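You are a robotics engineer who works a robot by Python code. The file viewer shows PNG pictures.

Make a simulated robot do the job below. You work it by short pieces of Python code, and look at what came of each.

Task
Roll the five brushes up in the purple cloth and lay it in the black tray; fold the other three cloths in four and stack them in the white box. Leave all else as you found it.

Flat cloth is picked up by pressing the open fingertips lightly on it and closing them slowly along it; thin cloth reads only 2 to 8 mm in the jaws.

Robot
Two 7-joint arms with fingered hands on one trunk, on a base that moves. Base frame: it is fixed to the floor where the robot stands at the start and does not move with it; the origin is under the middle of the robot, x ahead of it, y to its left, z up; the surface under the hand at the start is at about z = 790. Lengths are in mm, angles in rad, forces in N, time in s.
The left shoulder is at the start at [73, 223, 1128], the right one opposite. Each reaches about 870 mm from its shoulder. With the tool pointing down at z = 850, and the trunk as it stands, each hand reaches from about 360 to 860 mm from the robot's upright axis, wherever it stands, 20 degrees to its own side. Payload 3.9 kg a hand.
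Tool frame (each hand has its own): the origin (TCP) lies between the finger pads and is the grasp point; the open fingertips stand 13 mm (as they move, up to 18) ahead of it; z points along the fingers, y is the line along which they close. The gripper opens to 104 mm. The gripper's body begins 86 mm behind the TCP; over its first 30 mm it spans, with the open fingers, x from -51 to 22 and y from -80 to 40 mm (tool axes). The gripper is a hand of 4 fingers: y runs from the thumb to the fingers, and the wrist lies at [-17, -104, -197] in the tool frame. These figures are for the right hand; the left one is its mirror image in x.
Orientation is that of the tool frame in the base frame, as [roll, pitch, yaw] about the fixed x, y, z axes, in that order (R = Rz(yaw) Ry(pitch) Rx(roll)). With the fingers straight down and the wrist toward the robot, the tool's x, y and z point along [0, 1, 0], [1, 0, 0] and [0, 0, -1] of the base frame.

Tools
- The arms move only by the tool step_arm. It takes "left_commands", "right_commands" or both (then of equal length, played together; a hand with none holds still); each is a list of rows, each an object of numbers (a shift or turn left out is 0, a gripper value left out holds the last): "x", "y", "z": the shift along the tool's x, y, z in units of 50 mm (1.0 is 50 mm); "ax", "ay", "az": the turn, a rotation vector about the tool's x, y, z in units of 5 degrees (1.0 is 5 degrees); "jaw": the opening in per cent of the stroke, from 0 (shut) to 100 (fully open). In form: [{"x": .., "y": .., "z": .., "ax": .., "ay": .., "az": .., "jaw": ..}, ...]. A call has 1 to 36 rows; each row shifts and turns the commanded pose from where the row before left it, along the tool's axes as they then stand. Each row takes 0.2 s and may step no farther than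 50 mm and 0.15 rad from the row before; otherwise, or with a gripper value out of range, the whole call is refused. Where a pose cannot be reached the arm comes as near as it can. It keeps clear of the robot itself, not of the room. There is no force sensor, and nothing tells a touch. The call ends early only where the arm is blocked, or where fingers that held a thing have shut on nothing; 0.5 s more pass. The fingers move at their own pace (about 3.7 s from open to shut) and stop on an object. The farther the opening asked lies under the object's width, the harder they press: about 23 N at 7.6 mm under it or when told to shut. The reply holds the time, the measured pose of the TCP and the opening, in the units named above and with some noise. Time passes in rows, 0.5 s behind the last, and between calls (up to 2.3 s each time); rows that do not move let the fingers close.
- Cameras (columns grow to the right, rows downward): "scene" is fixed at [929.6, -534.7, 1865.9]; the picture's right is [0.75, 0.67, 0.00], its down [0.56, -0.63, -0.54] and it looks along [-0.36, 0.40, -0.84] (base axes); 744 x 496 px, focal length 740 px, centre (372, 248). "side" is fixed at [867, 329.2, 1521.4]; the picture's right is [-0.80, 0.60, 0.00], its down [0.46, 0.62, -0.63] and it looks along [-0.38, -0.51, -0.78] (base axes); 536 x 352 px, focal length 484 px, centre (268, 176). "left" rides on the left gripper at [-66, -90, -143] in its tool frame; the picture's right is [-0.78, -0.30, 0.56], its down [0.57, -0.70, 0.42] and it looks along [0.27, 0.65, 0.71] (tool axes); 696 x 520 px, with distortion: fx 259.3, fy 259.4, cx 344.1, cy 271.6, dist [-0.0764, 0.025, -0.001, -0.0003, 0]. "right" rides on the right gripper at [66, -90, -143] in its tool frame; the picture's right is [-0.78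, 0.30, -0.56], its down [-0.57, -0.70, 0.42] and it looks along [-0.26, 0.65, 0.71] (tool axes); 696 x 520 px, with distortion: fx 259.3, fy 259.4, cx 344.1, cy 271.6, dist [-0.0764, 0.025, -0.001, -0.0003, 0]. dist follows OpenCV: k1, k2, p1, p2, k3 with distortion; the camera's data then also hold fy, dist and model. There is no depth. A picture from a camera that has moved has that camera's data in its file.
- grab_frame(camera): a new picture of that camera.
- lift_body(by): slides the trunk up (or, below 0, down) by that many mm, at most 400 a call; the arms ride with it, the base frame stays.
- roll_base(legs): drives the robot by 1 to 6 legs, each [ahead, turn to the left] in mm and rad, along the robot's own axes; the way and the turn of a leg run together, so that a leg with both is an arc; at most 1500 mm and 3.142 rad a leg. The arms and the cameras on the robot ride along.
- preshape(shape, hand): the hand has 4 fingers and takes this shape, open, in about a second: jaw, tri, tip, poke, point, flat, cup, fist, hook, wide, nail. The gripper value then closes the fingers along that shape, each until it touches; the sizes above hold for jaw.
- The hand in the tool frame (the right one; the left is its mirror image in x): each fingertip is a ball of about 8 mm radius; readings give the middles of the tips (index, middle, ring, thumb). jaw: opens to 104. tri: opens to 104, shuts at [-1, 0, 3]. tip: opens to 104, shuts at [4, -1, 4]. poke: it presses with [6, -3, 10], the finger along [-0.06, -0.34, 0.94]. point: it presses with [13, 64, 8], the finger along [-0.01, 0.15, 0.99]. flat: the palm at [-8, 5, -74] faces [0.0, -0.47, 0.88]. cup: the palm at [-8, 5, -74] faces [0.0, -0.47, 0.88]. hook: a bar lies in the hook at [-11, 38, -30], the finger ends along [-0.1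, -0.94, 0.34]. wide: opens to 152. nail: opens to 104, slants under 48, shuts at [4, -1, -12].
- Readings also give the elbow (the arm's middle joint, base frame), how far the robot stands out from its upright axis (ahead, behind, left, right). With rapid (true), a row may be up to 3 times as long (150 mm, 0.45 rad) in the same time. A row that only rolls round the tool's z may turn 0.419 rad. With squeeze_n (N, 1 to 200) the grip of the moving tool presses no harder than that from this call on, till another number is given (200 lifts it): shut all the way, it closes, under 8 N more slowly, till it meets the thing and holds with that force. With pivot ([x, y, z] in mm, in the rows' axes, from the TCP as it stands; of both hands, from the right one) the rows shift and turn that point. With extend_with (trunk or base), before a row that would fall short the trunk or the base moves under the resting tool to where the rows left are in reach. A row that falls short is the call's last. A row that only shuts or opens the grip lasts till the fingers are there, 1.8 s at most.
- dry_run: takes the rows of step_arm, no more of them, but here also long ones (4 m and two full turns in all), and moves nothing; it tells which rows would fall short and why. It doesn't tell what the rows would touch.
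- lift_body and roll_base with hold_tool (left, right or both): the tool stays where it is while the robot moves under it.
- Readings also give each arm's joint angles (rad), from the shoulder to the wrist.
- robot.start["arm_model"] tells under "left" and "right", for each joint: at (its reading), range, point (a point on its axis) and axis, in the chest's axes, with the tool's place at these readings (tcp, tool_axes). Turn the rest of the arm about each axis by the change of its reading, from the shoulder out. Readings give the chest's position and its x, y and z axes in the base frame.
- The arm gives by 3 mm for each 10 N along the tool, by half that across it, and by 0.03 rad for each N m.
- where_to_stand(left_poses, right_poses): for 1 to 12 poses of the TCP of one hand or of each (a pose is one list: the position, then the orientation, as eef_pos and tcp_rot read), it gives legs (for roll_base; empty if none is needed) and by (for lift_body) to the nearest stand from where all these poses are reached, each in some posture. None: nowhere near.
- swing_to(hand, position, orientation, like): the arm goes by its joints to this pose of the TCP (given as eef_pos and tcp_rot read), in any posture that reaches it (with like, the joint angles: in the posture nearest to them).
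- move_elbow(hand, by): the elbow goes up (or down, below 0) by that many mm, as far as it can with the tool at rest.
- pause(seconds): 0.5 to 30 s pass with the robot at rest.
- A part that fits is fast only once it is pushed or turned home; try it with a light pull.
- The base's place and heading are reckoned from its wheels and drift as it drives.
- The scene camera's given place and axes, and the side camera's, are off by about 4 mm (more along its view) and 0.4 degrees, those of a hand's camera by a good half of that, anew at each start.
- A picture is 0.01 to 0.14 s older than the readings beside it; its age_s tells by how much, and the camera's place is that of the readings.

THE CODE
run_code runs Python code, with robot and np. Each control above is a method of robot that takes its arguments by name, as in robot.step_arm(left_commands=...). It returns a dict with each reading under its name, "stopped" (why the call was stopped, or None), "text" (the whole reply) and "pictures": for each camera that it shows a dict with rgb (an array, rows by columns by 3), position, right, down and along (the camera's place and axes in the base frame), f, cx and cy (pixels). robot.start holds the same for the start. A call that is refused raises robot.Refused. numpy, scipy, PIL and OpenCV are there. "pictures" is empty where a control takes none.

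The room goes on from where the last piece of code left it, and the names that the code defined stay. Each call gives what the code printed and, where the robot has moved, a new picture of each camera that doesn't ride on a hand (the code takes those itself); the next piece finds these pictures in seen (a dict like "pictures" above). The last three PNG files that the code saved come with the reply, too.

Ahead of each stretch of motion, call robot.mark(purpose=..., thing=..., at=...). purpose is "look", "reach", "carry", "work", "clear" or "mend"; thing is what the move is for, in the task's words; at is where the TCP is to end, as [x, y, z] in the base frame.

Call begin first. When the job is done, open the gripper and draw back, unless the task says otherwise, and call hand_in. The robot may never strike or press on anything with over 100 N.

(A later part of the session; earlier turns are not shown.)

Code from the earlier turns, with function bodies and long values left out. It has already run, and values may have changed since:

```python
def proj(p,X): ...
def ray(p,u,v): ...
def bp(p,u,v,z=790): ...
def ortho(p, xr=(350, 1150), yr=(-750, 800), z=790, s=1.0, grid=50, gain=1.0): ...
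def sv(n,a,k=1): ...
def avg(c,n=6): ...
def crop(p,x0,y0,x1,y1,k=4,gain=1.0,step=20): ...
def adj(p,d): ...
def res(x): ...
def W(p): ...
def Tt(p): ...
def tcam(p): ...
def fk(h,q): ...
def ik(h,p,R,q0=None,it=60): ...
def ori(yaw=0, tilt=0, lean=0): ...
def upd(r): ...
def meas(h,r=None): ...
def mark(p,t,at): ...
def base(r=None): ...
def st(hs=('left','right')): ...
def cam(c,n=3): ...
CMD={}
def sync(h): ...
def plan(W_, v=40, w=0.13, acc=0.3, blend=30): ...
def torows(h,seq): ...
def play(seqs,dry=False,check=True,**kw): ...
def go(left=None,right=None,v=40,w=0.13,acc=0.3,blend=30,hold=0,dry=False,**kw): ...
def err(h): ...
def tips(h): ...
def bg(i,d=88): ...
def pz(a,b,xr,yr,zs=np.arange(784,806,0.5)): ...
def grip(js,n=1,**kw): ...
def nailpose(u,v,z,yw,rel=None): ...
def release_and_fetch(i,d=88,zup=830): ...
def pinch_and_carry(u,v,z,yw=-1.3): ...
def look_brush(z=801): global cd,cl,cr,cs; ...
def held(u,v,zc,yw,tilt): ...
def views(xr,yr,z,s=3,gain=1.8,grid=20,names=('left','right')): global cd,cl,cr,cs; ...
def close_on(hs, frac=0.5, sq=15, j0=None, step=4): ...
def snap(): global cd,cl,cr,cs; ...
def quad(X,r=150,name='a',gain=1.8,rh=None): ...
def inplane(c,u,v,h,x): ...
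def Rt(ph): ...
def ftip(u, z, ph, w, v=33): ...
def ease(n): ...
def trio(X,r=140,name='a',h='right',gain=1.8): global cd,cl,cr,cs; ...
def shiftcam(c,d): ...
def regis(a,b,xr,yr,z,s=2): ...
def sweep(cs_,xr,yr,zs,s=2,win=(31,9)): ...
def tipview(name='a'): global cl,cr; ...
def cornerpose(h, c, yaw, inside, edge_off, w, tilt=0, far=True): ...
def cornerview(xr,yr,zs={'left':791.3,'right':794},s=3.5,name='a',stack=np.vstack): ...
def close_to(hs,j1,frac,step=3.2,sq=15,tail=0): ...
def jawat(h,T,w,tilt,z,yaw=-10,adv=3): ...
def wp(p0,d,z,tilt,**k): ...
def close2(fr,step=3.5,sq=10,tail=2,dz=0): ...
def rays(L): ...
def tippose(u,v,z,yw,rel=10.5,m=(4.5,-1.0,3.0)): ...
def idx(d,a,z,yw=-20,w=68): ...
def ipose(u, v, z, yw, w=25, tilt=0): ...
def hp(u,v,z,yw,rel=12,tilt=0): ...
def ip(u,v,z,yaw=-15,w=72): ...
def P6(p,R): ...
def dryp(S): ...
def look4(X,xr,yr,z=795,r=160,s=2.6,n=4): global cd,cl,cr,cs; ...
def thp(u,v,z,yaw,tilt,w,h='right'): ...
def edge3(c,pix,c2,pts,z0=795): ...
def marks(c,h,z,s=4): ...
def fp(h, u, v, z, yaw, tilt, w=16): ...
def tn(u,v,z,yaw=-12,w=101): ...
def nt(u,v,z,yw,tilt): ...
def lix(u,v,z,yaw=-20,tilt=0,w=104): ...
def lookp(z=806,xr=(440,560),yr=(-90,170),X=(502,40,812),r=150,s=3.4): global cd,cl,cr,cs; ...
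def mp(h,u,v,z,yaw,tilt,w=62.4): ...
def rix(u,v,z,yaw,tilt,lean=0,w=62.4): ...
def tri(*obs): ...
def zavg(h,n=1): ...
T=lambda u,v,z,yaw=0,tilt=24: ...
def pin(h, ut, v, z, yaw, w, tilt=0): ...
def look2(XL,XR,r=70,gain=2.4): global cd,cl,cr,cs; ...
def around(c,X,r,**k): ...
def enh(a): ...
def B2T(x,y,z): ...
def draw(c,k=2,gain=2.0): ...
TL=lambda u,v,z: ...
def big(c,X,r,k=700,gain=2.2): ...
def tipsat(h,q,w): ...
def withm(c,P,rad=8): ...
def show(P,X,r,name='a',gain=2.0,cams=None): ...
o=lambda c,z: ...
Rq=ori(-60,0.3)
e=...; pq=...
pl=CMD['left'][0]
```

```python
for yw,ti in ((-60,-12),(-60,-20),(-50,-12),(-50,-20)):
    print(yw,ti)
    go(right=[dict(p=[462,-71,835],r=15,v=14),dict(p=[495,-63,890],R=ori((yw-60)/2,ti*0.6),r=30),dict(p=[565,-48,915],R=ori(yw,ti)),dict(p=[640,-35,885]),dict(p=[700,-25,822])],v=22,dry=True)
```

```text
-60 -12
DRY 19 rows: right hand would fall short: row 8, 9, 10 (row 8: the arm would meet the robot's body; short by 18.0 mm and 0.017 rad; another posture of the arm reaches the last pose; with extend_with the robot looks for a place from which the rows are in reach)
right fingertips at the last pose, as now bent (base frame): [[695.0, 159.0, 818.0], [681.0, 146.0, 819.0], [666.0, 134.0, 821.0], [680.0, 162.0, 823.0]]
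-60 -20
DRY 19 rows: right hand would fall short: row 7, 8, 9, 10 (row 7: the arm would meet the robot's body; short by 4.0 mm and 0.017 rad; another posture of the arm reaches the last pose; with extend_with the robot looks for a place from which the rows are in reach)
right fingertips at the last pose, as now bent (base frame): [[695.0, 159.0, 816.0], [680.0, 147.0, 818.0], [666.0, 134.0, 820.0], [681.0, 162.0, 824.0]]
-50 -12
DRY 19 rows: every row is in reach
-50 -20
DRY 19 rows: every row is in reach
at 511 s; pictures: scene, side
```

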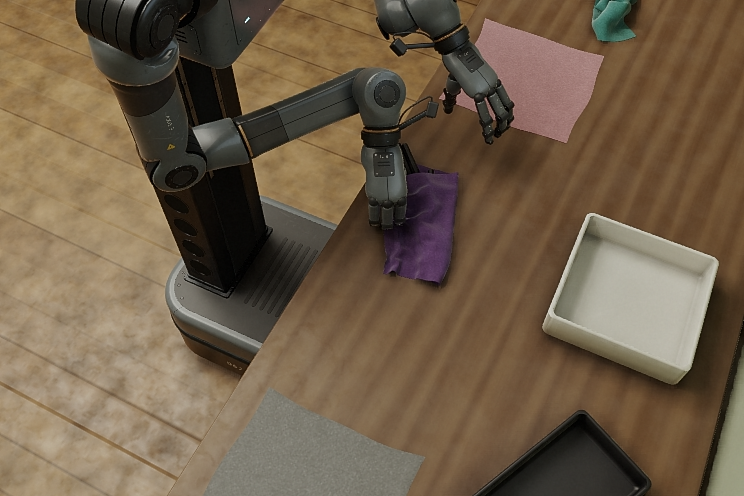

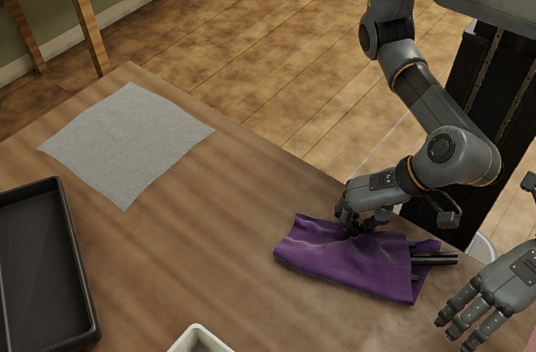

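```python
mark('mend','purple cloth',[565,-48,915])
go(right=[dict(p=[462,-71,835],r=15,v=14),dict(p=[495,-63,890],R=ori(-54,-6),r=30),dict(p=[565,-48,915],R=ori(-48,-10))],v=22)
st()
cl=cam('left',4); cr=cam('right',4); cs=cam('scene',4); cd=cam('side',4)
show([],(510,-45,830),190)
```

```text
left [512.4 138.4 858.9] rot [  0.1  -7.7 -20. ] w 90.6 jaw q [-0.18  0.88 -0.72  2.28 -0.02 -0.87  0.75]
right [565.3 -47.8 915.2] rot [ -0.    9.8 -48.2] w 5.9 jaw q [ 0.24 -0.02 -0.71  1.82 -0.37 -2.01  1.47]
t 513.4 base [ 9.8361e+01 -1.2601e+01  1.9000e-02] chest z 1258.8 stopped None
at 514 s; pictures: scene, side, a.png
```

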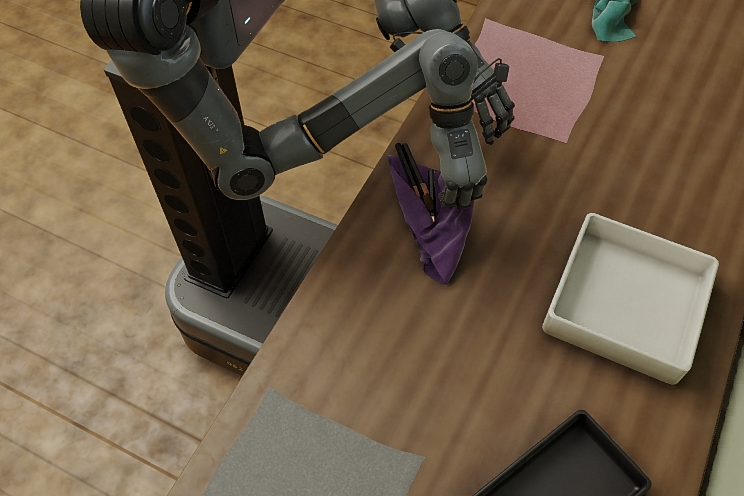

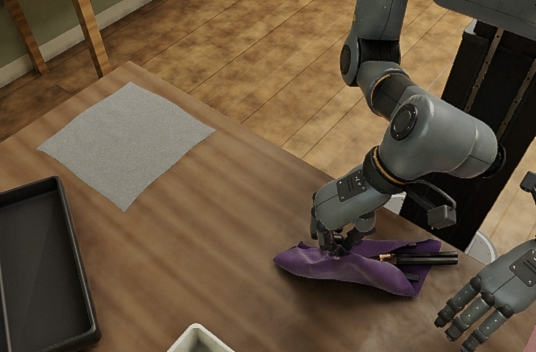

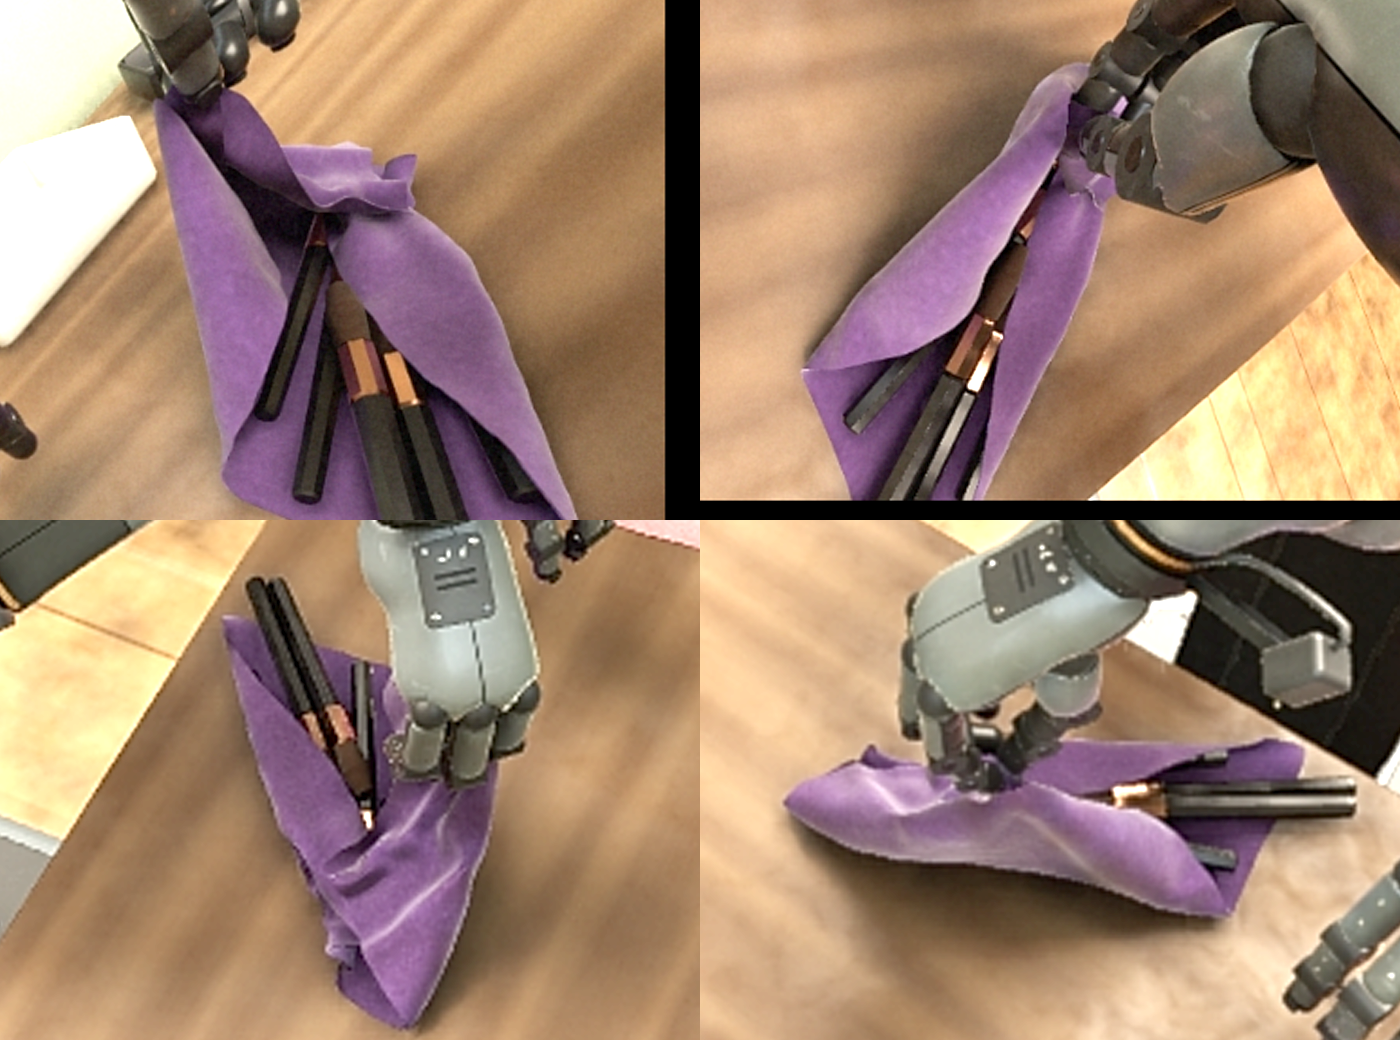

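```python
mark('mend','purple cloth',[688,-28,818])
go(right=[dict(p=[635,-36,893],R=ori(-52,-6),r=30),dict(p=[680,-28,845],R=ori(-58,-2),r=20),dict(p=[688,-28,818],R=ori(-60,0),v=14)],v=22)
st()
cl=cam('left',4); cr=cam('right',4); cs=cam('scene',4); cd=cam('side',4)
show([],(550,-45,800),220)
```

```text
left [512.2 138.5 858.9] rot [  0.1  -7.8 -20. ] w 90.6 jaw q [-0.18  0.88 -0.72  2.28 -0.02 -0.87  0.75]
right [688.9 -27.9 818.6] rot [  0.3  -0.3 -59.9] w 6.2 jaw q [ 0.68 -0.02 -0.86  1.02 -0.09 -1.72  1.96]
t 516.2 base [ 9.8457e+01 -1.2628e+01  1.9000e-02] chest z 1258.7 stopped None
at 516 s; pictures: scene, side, a.png
```

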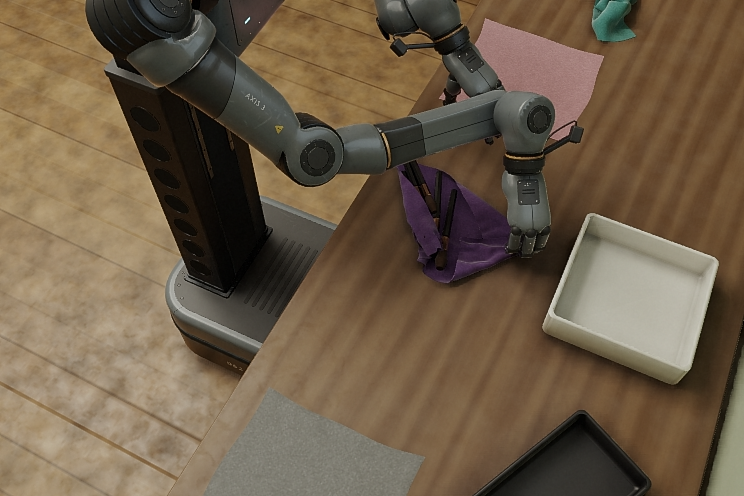

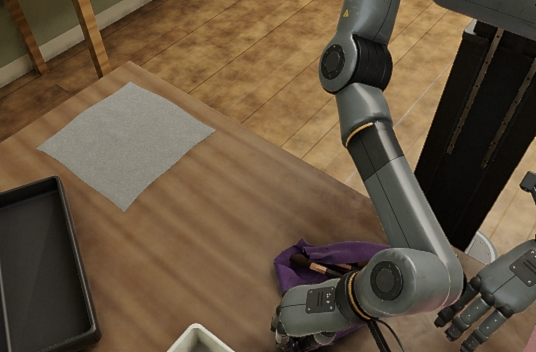

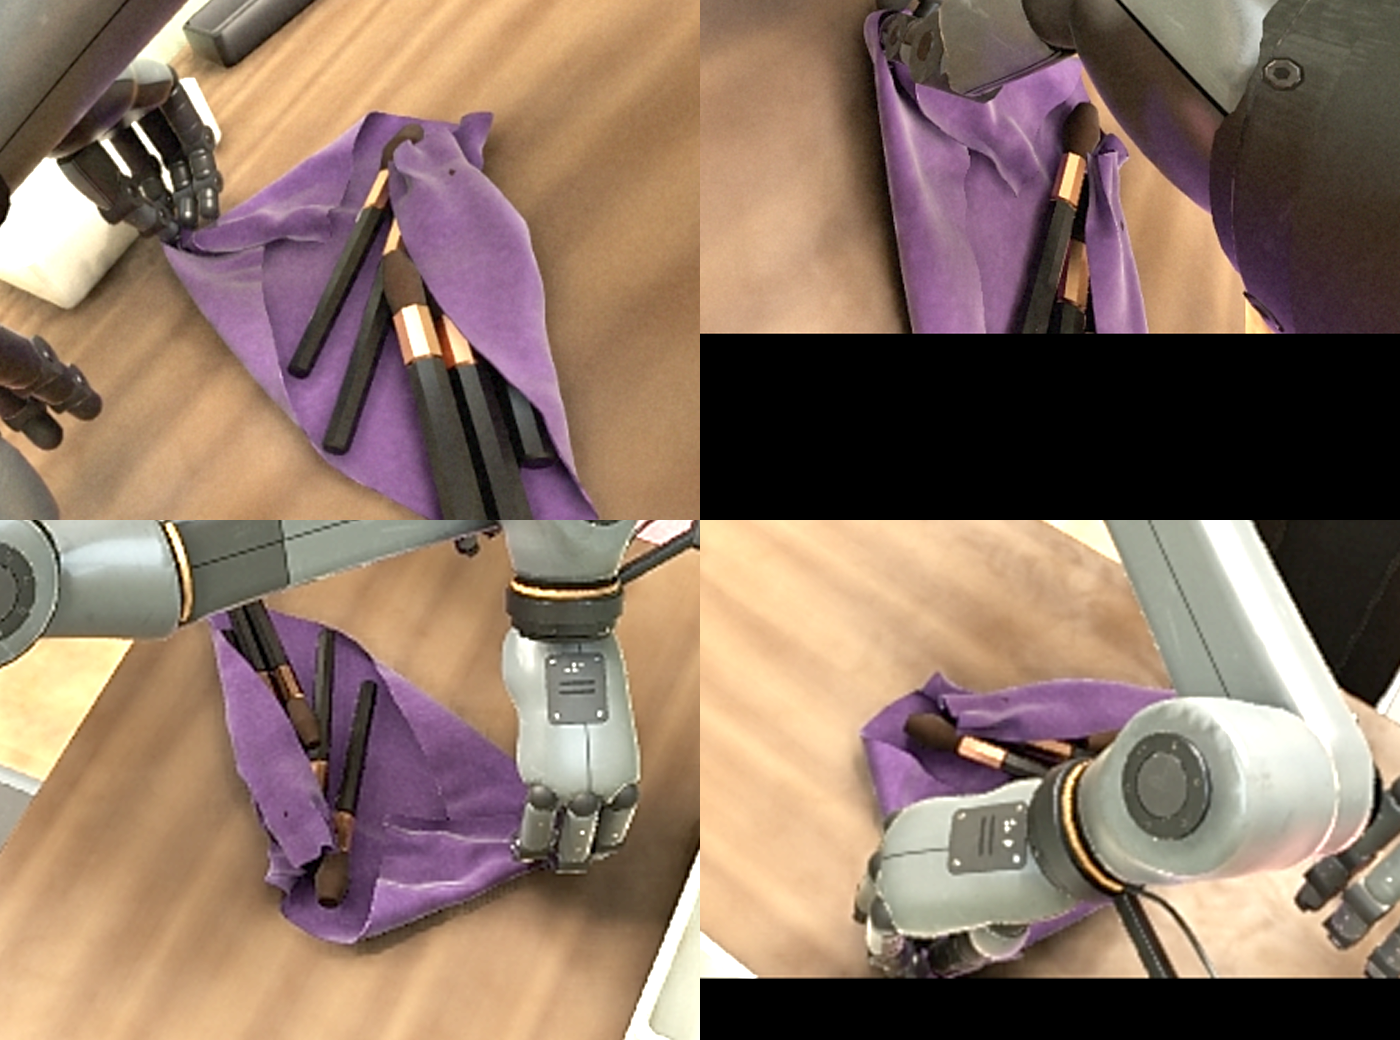

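```python
mark('mend','purple cloth',[620,-170,900])
go(right=[dict(p=[690,-28,808],R=ori(-68,0.5))],v=8)
print(zavg('right'))
p,R=CMD['right']
play({'right':[(p,R,j) for j in (13,19,25,31,37,43,49,55,60,60)]})
print(zavg('right'))
go(right=[dict(p=p+[0,0,45],r=20,v=18),dict(p=[660,-100,890],R=ori(-20),r=40,jaw=45),dict(p=[610,-185,900],R=ori(35))],v=40)
st()
lookp(z=797,xr=(370,730),yr=(-220,140),X=(550,-40,800),r=220,s=1.9)
```

```text
[ 0.49426329 -0.7207653   0.5       ]
[ 0.49426329 -0.7207653   0.5       ]
left [512.2 138.4 858.9] rot [  0.1  -7.8 -20.1] w 90.6 jaw q [-0.18  0.88 -0.72  2.28 -0.02 -0.87  0.75]
right [ 610.3 -185.3  900.3] rot [-0.2 -0.1 34.9] w 46.4 jaw q [ 0.42  1.23 -0.9   2.15  0.73 -0.76  0.55]
t 525.3 base [ 9.8361e+01 -1.2601e+01  1.9000e-02] chest z 1259.0 stopped None
at 525 s; pictures: scene, side, b.png, c.png
```

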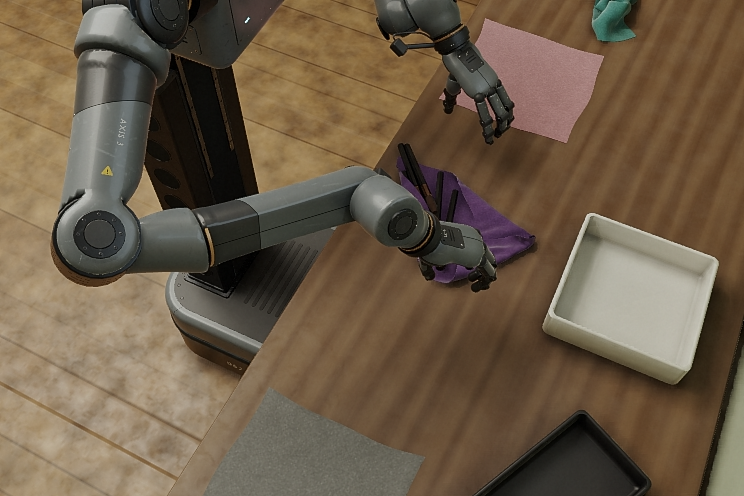

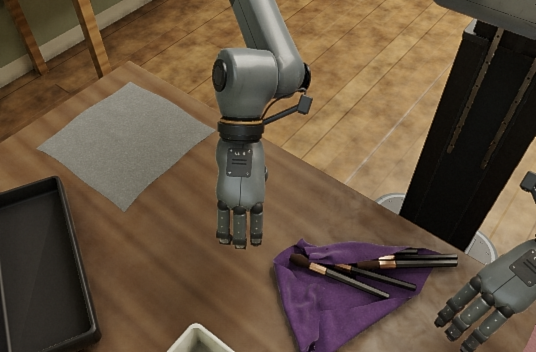

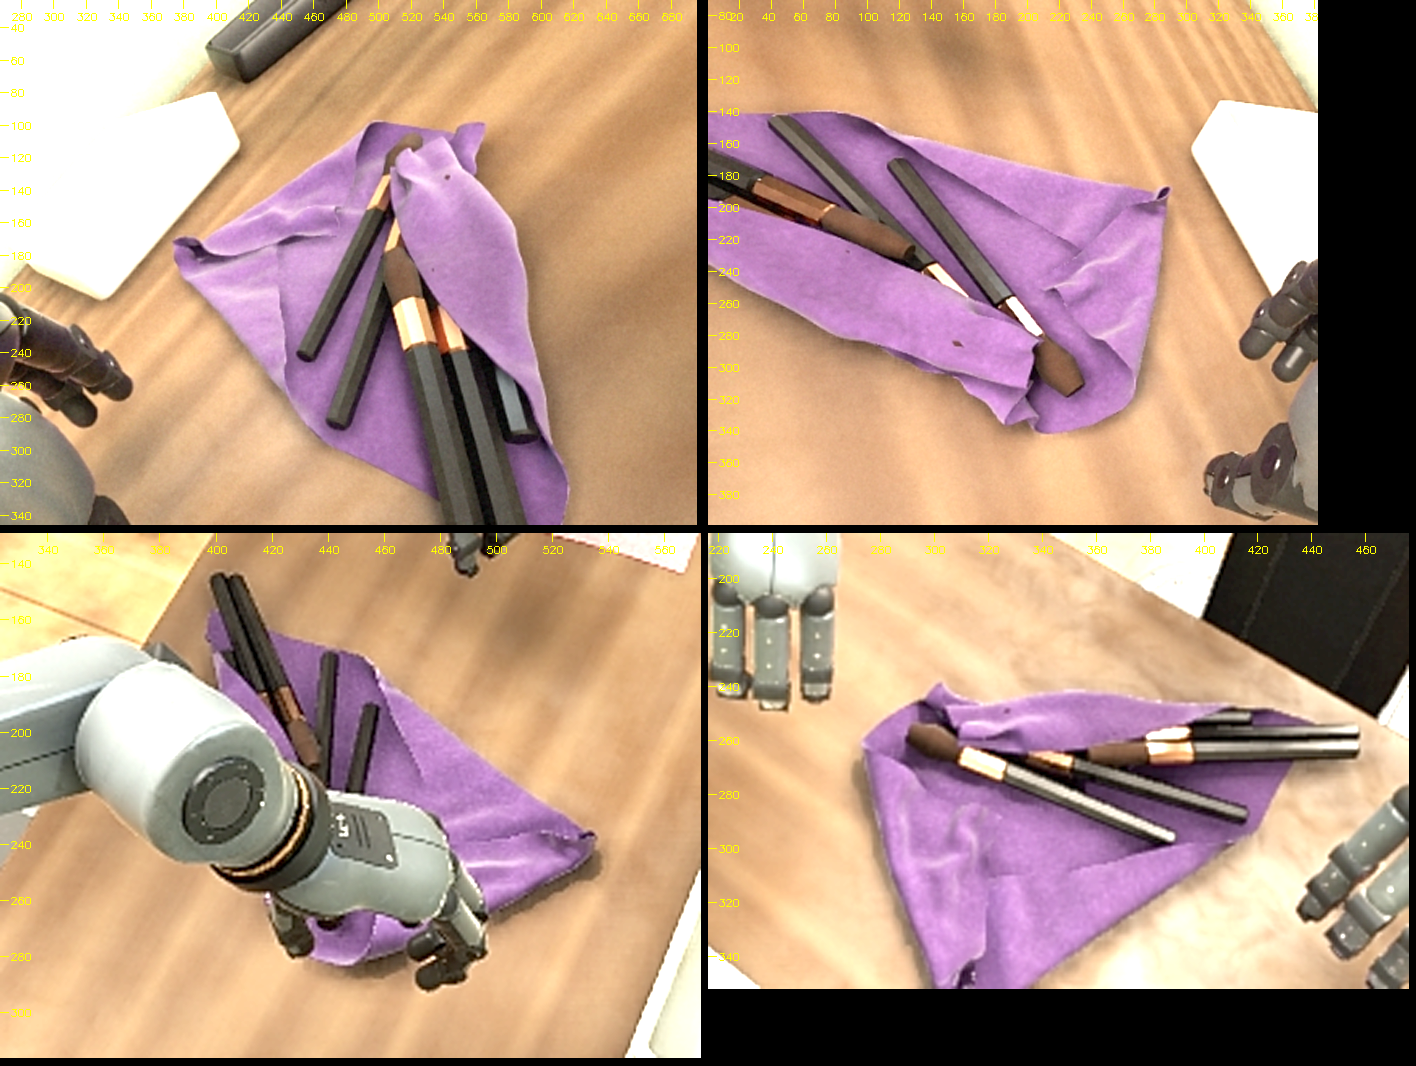

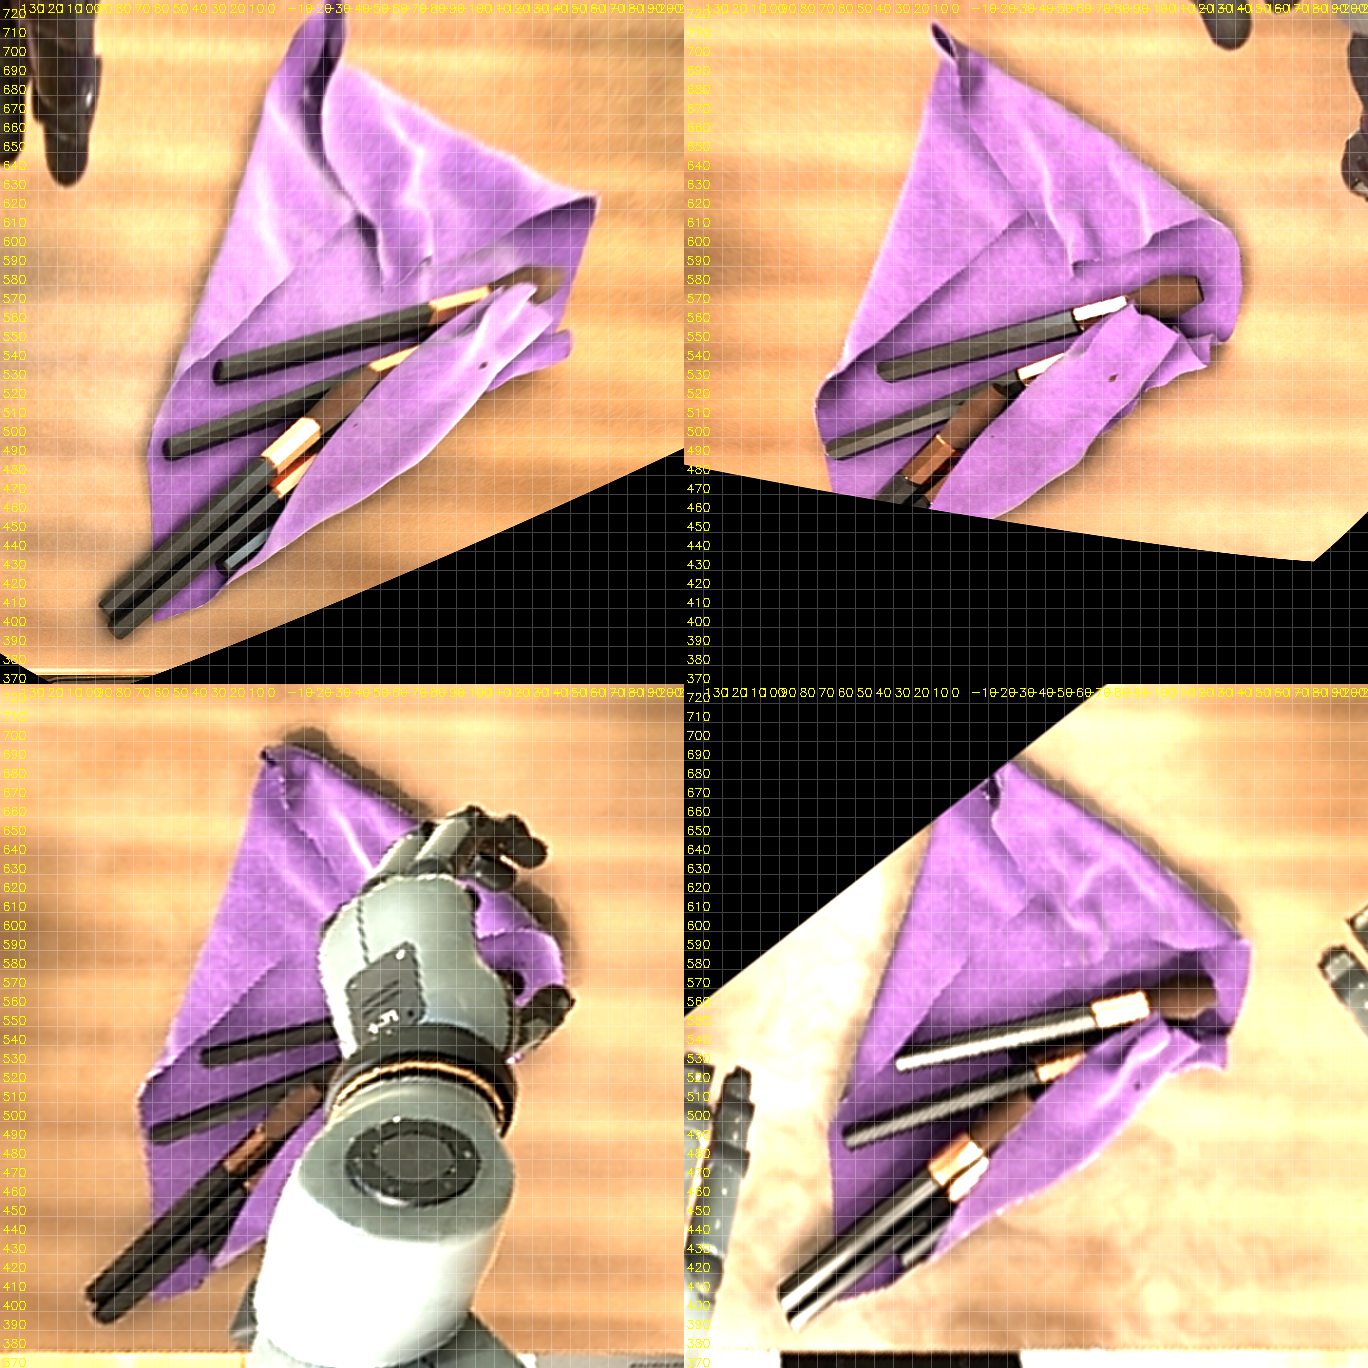

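```python
def press(h,q,target=2.3,z0=None,maxit=3):
    # lower till the height error shows a light press
    base_={'right':0.6,'left':0.0}[h]
    for i in range(maxit):
        e=zavg(h)[2]-base_
        if e>=target-0.9: break
        d=(target-e) if e>0.5 else 2.5
        p,R=CMD[h]; go(**{h:[dict(p=p-[0,0,d],R=R)]},v=5)
    print(h,'z',CMD[h][0][2],'err',zavg(h).round(1))
q=pin('right',597,-70,806.5,27,44.7,tilt=0.5)
P=tipsat('right',q,44.7); print(q['p'],P.round())
show(P,(620,-60,800),90)
```

```text
[624.48755127 -55.99439308 806.5       ] [[647. -34. 803.]
 [657. -52. 803.]
 [666. -71. 807.]
 [597. -70. 803.]]
at 525 s; pictures: a.png
```

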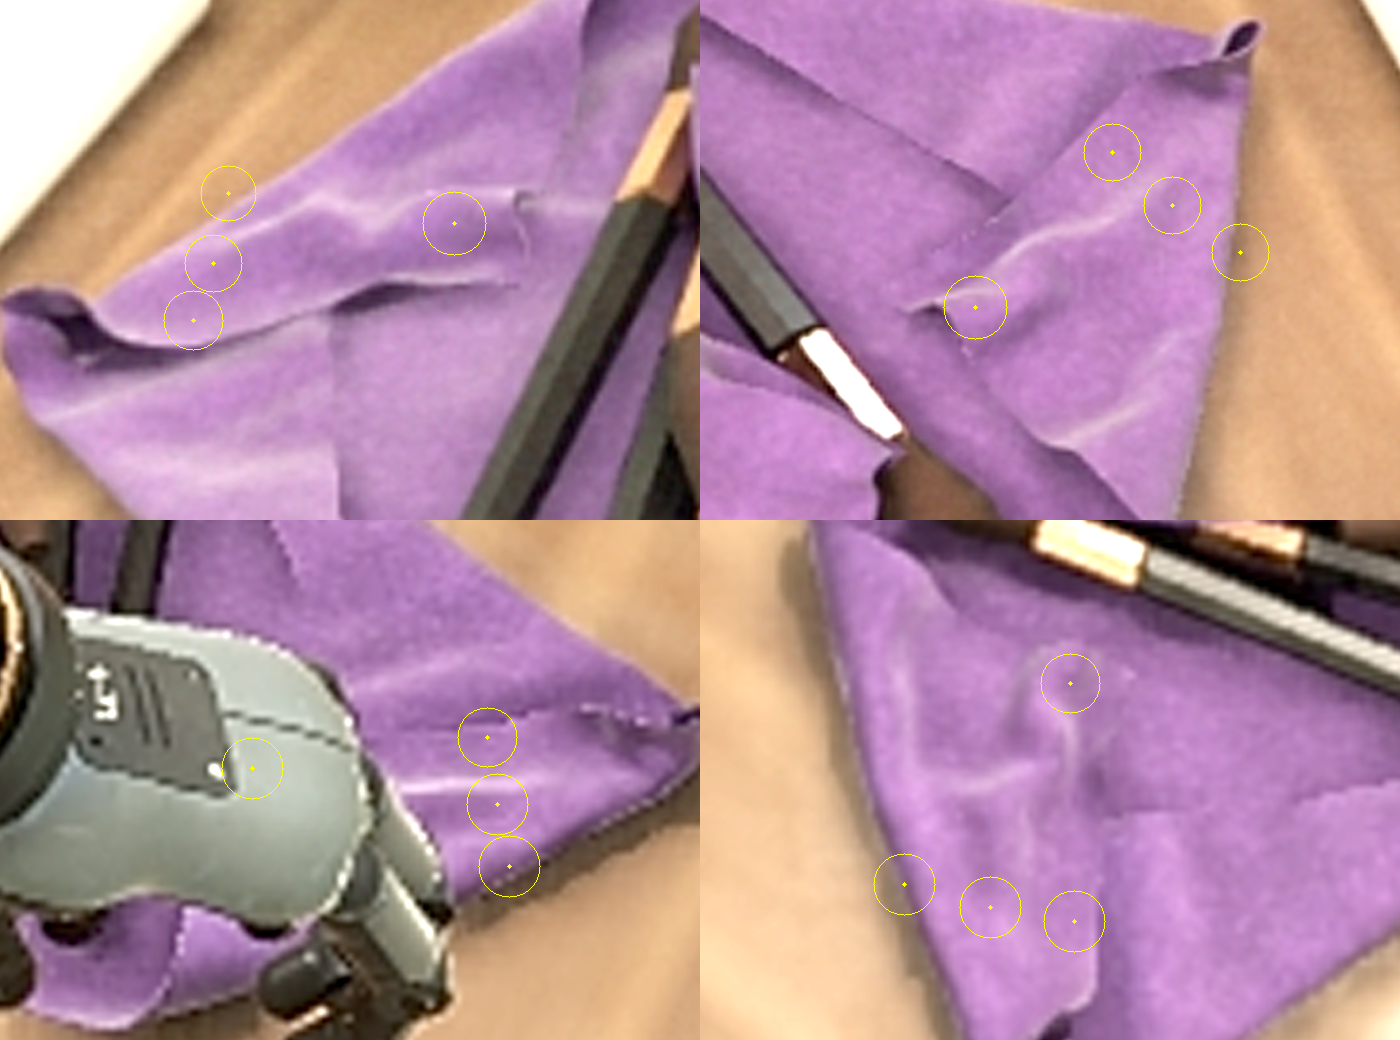

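```python
q=pin('right',598,-72,807,26,44.7,tilt=0.5)
mark('mend','purple cloth',q['p'])
go(right=[dict(p=q['p']+[0,-4,45],R=q['R'],jaw=43,r=25),dict(p=q['p']+[0,0,8],R=q['R'],r=3,v=18),dict(p=q['p'],R=q['R'],v=5)],v=35)
press('right',q,target=2.0); print(tips('right'))
close2({'right':0.4},step=3.3,sq=12,tail=2,dz=0.5)
st(); print(zavg('right'))
cl=cam('left',4); cr=cam('right',4); cs=cam('scene',4); cd=cam('side',4)
show([],(620,-60,800),110)
```

```text
right z 804.5 err [1.  0.  2.6]
[[650.3196588  -37.14006665 804.65811406]
 [658.10805798 -55.26000887 802.88370365]
 [668.48821495 -73.89175128 806.84609132]
 [597.21382789 -72.02446536 803.79240628]]
left [512.  138.4 859.1] rot [  0.1  -7.8 -20.1] w 90.6 jaw q [-0.18  0.88 -0.72  2.28 -0.02 -0.87  0.75]
right [642.4 -51.  805.8] rot [-0.1 -0.7 25.9] w 8.8 jaw q [ 0.5   0.65 -1.08  1.73  0.27 -0.89  0.83]
t 531.1 base [ 9.8361e+01 -1.2601e+01  1.9000e-02] chest z 1259.0 stopped None
[ 0.59980531 -0.38710344  0.8       ]
at 531 s; pictures: scene, side, a.png
```

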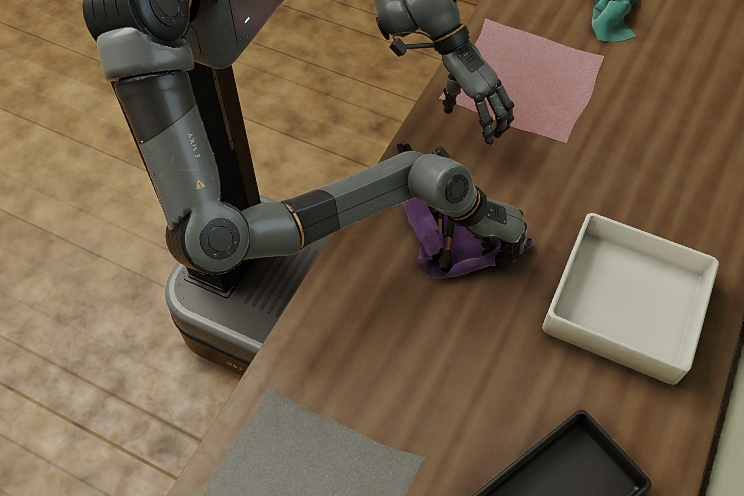

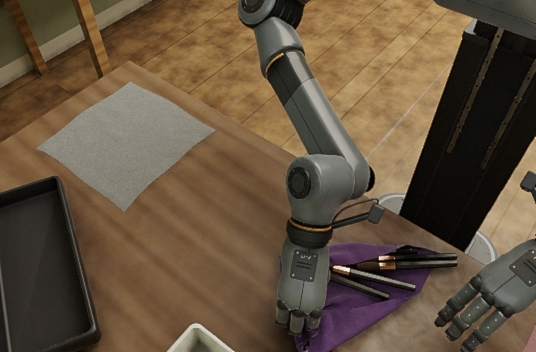

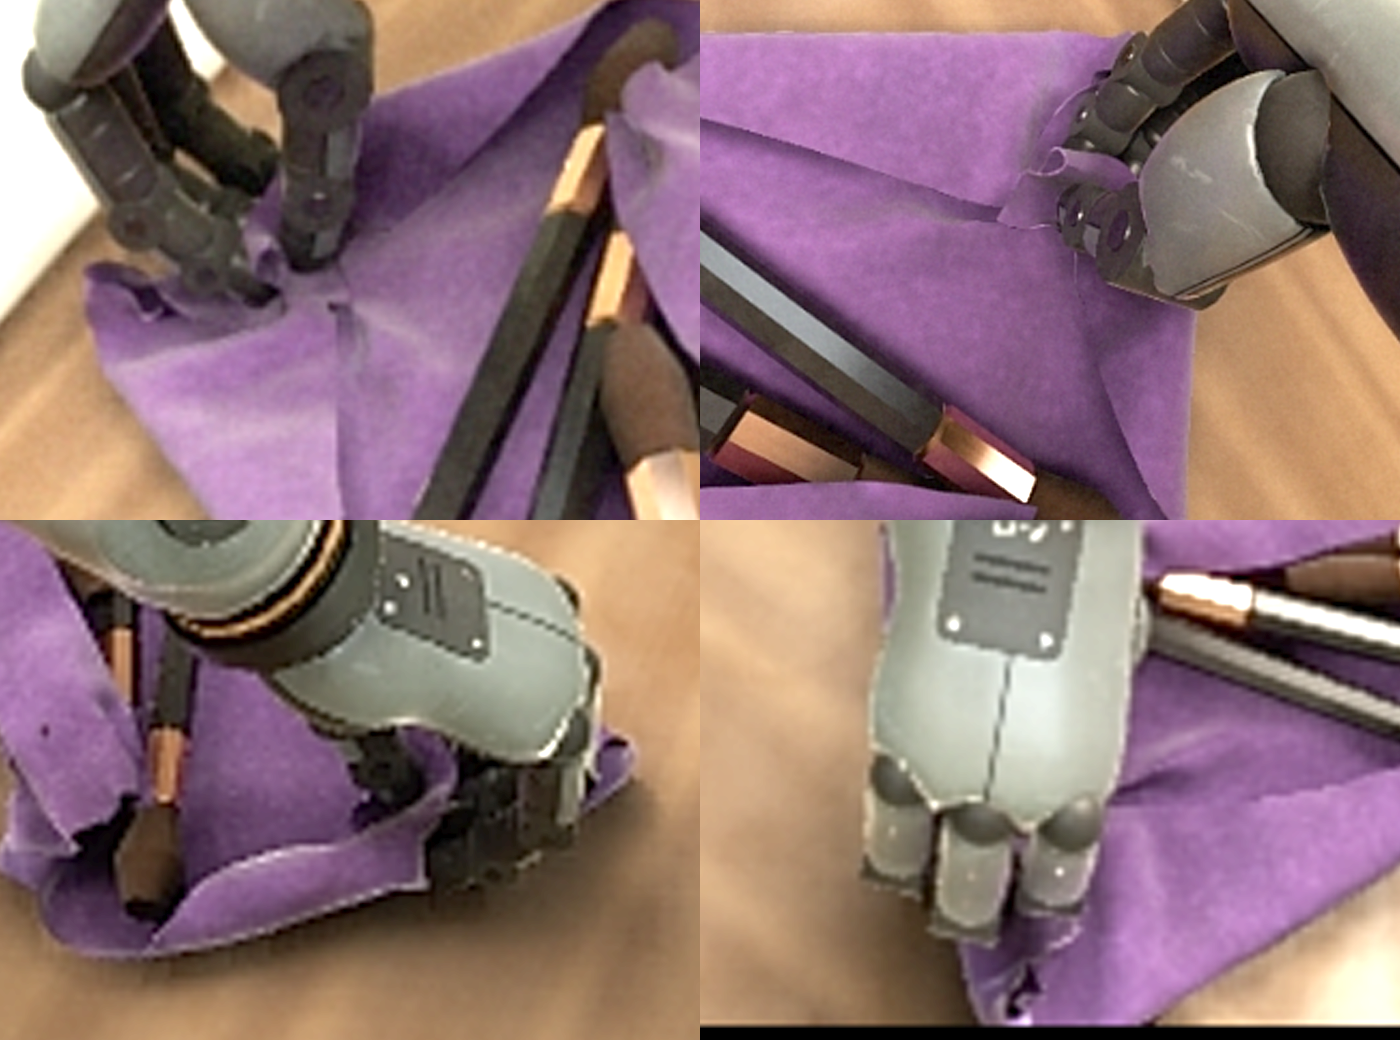

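```python
mark('work','purple cloth',[698,-125,815])
go(right=[dict(p=[645,-56,838],R=ori(30),r=15,v=14),dict(p=[678,-92,850],R=ori(52,0,0),r=25),dict(p=[698,-125,818],R=ori(72))],v=20)
st()
cl=cam('left',4); cr=cam('right',4); cs=cam('scene',4); cd=cam('side',4)
show([],(640,-70,800),140)
```

```text
left [512.3 138.4 858.9] rot [  0.1  -7.7 -20. ] w 90.6 jaw q [-0.18  0.88 -0.72  2.28 -0.02 -0.87  0.75]
right [ 699.  -125.4  818.2] rot [-0.1 -0.3 72. ] w 5.5 jaw q [ 0.85  0.82 -1.13  1.42  1.61 -0.75 -0.73]
t 533.4 base [ 9.8361e+01 -1.2601e+01  1.9000e-02] chest z 1259.1 stopped None
at 534 s; pictures: scene, side, a.png
```

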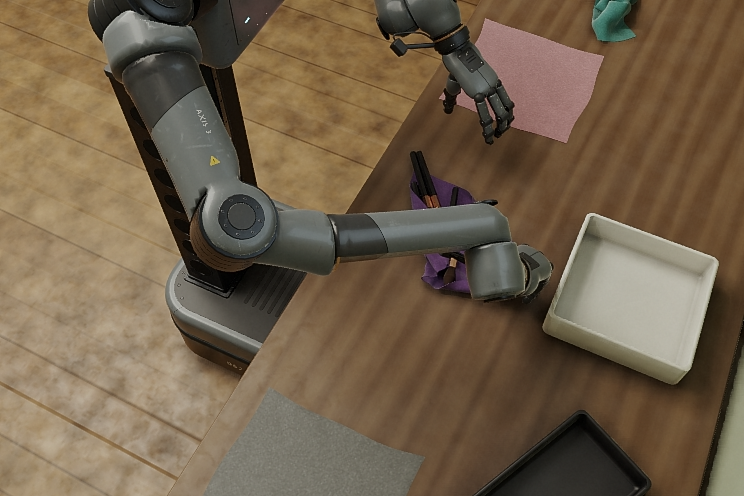

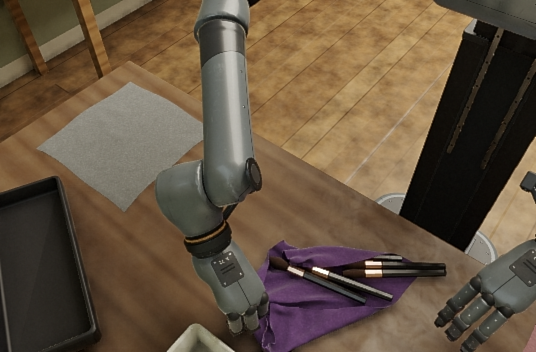

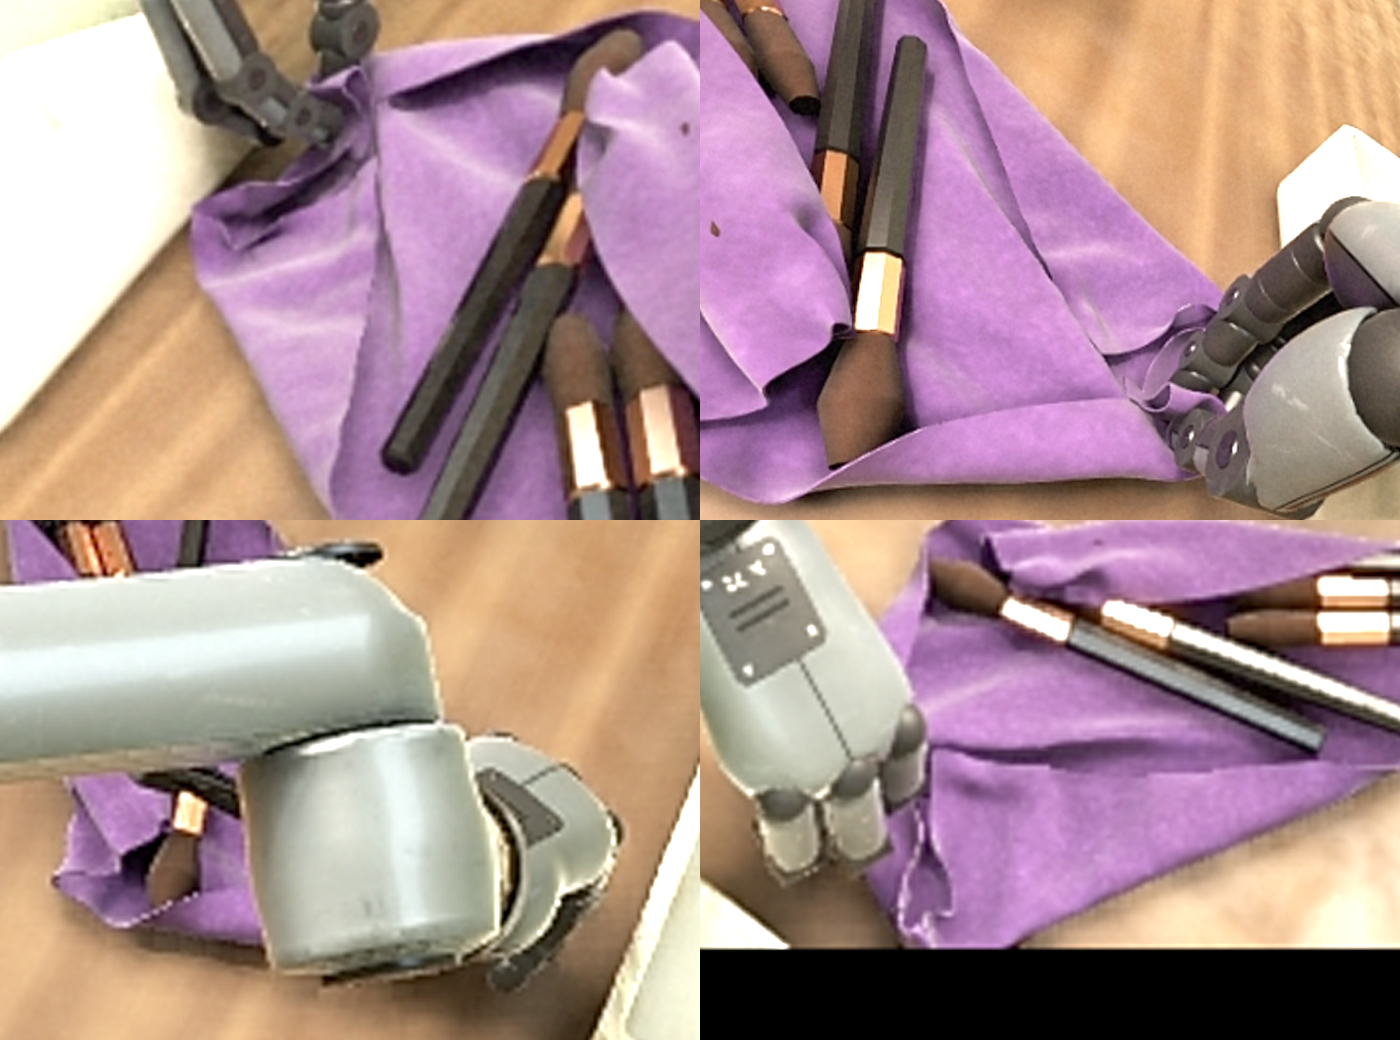

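```python
lookp(z=800,xr=(390,750),yr=(-230,130),X=(560,-50,800),r=220,s=1.9)
```

```text
at 537 s; pictures: b.png, c.png
```

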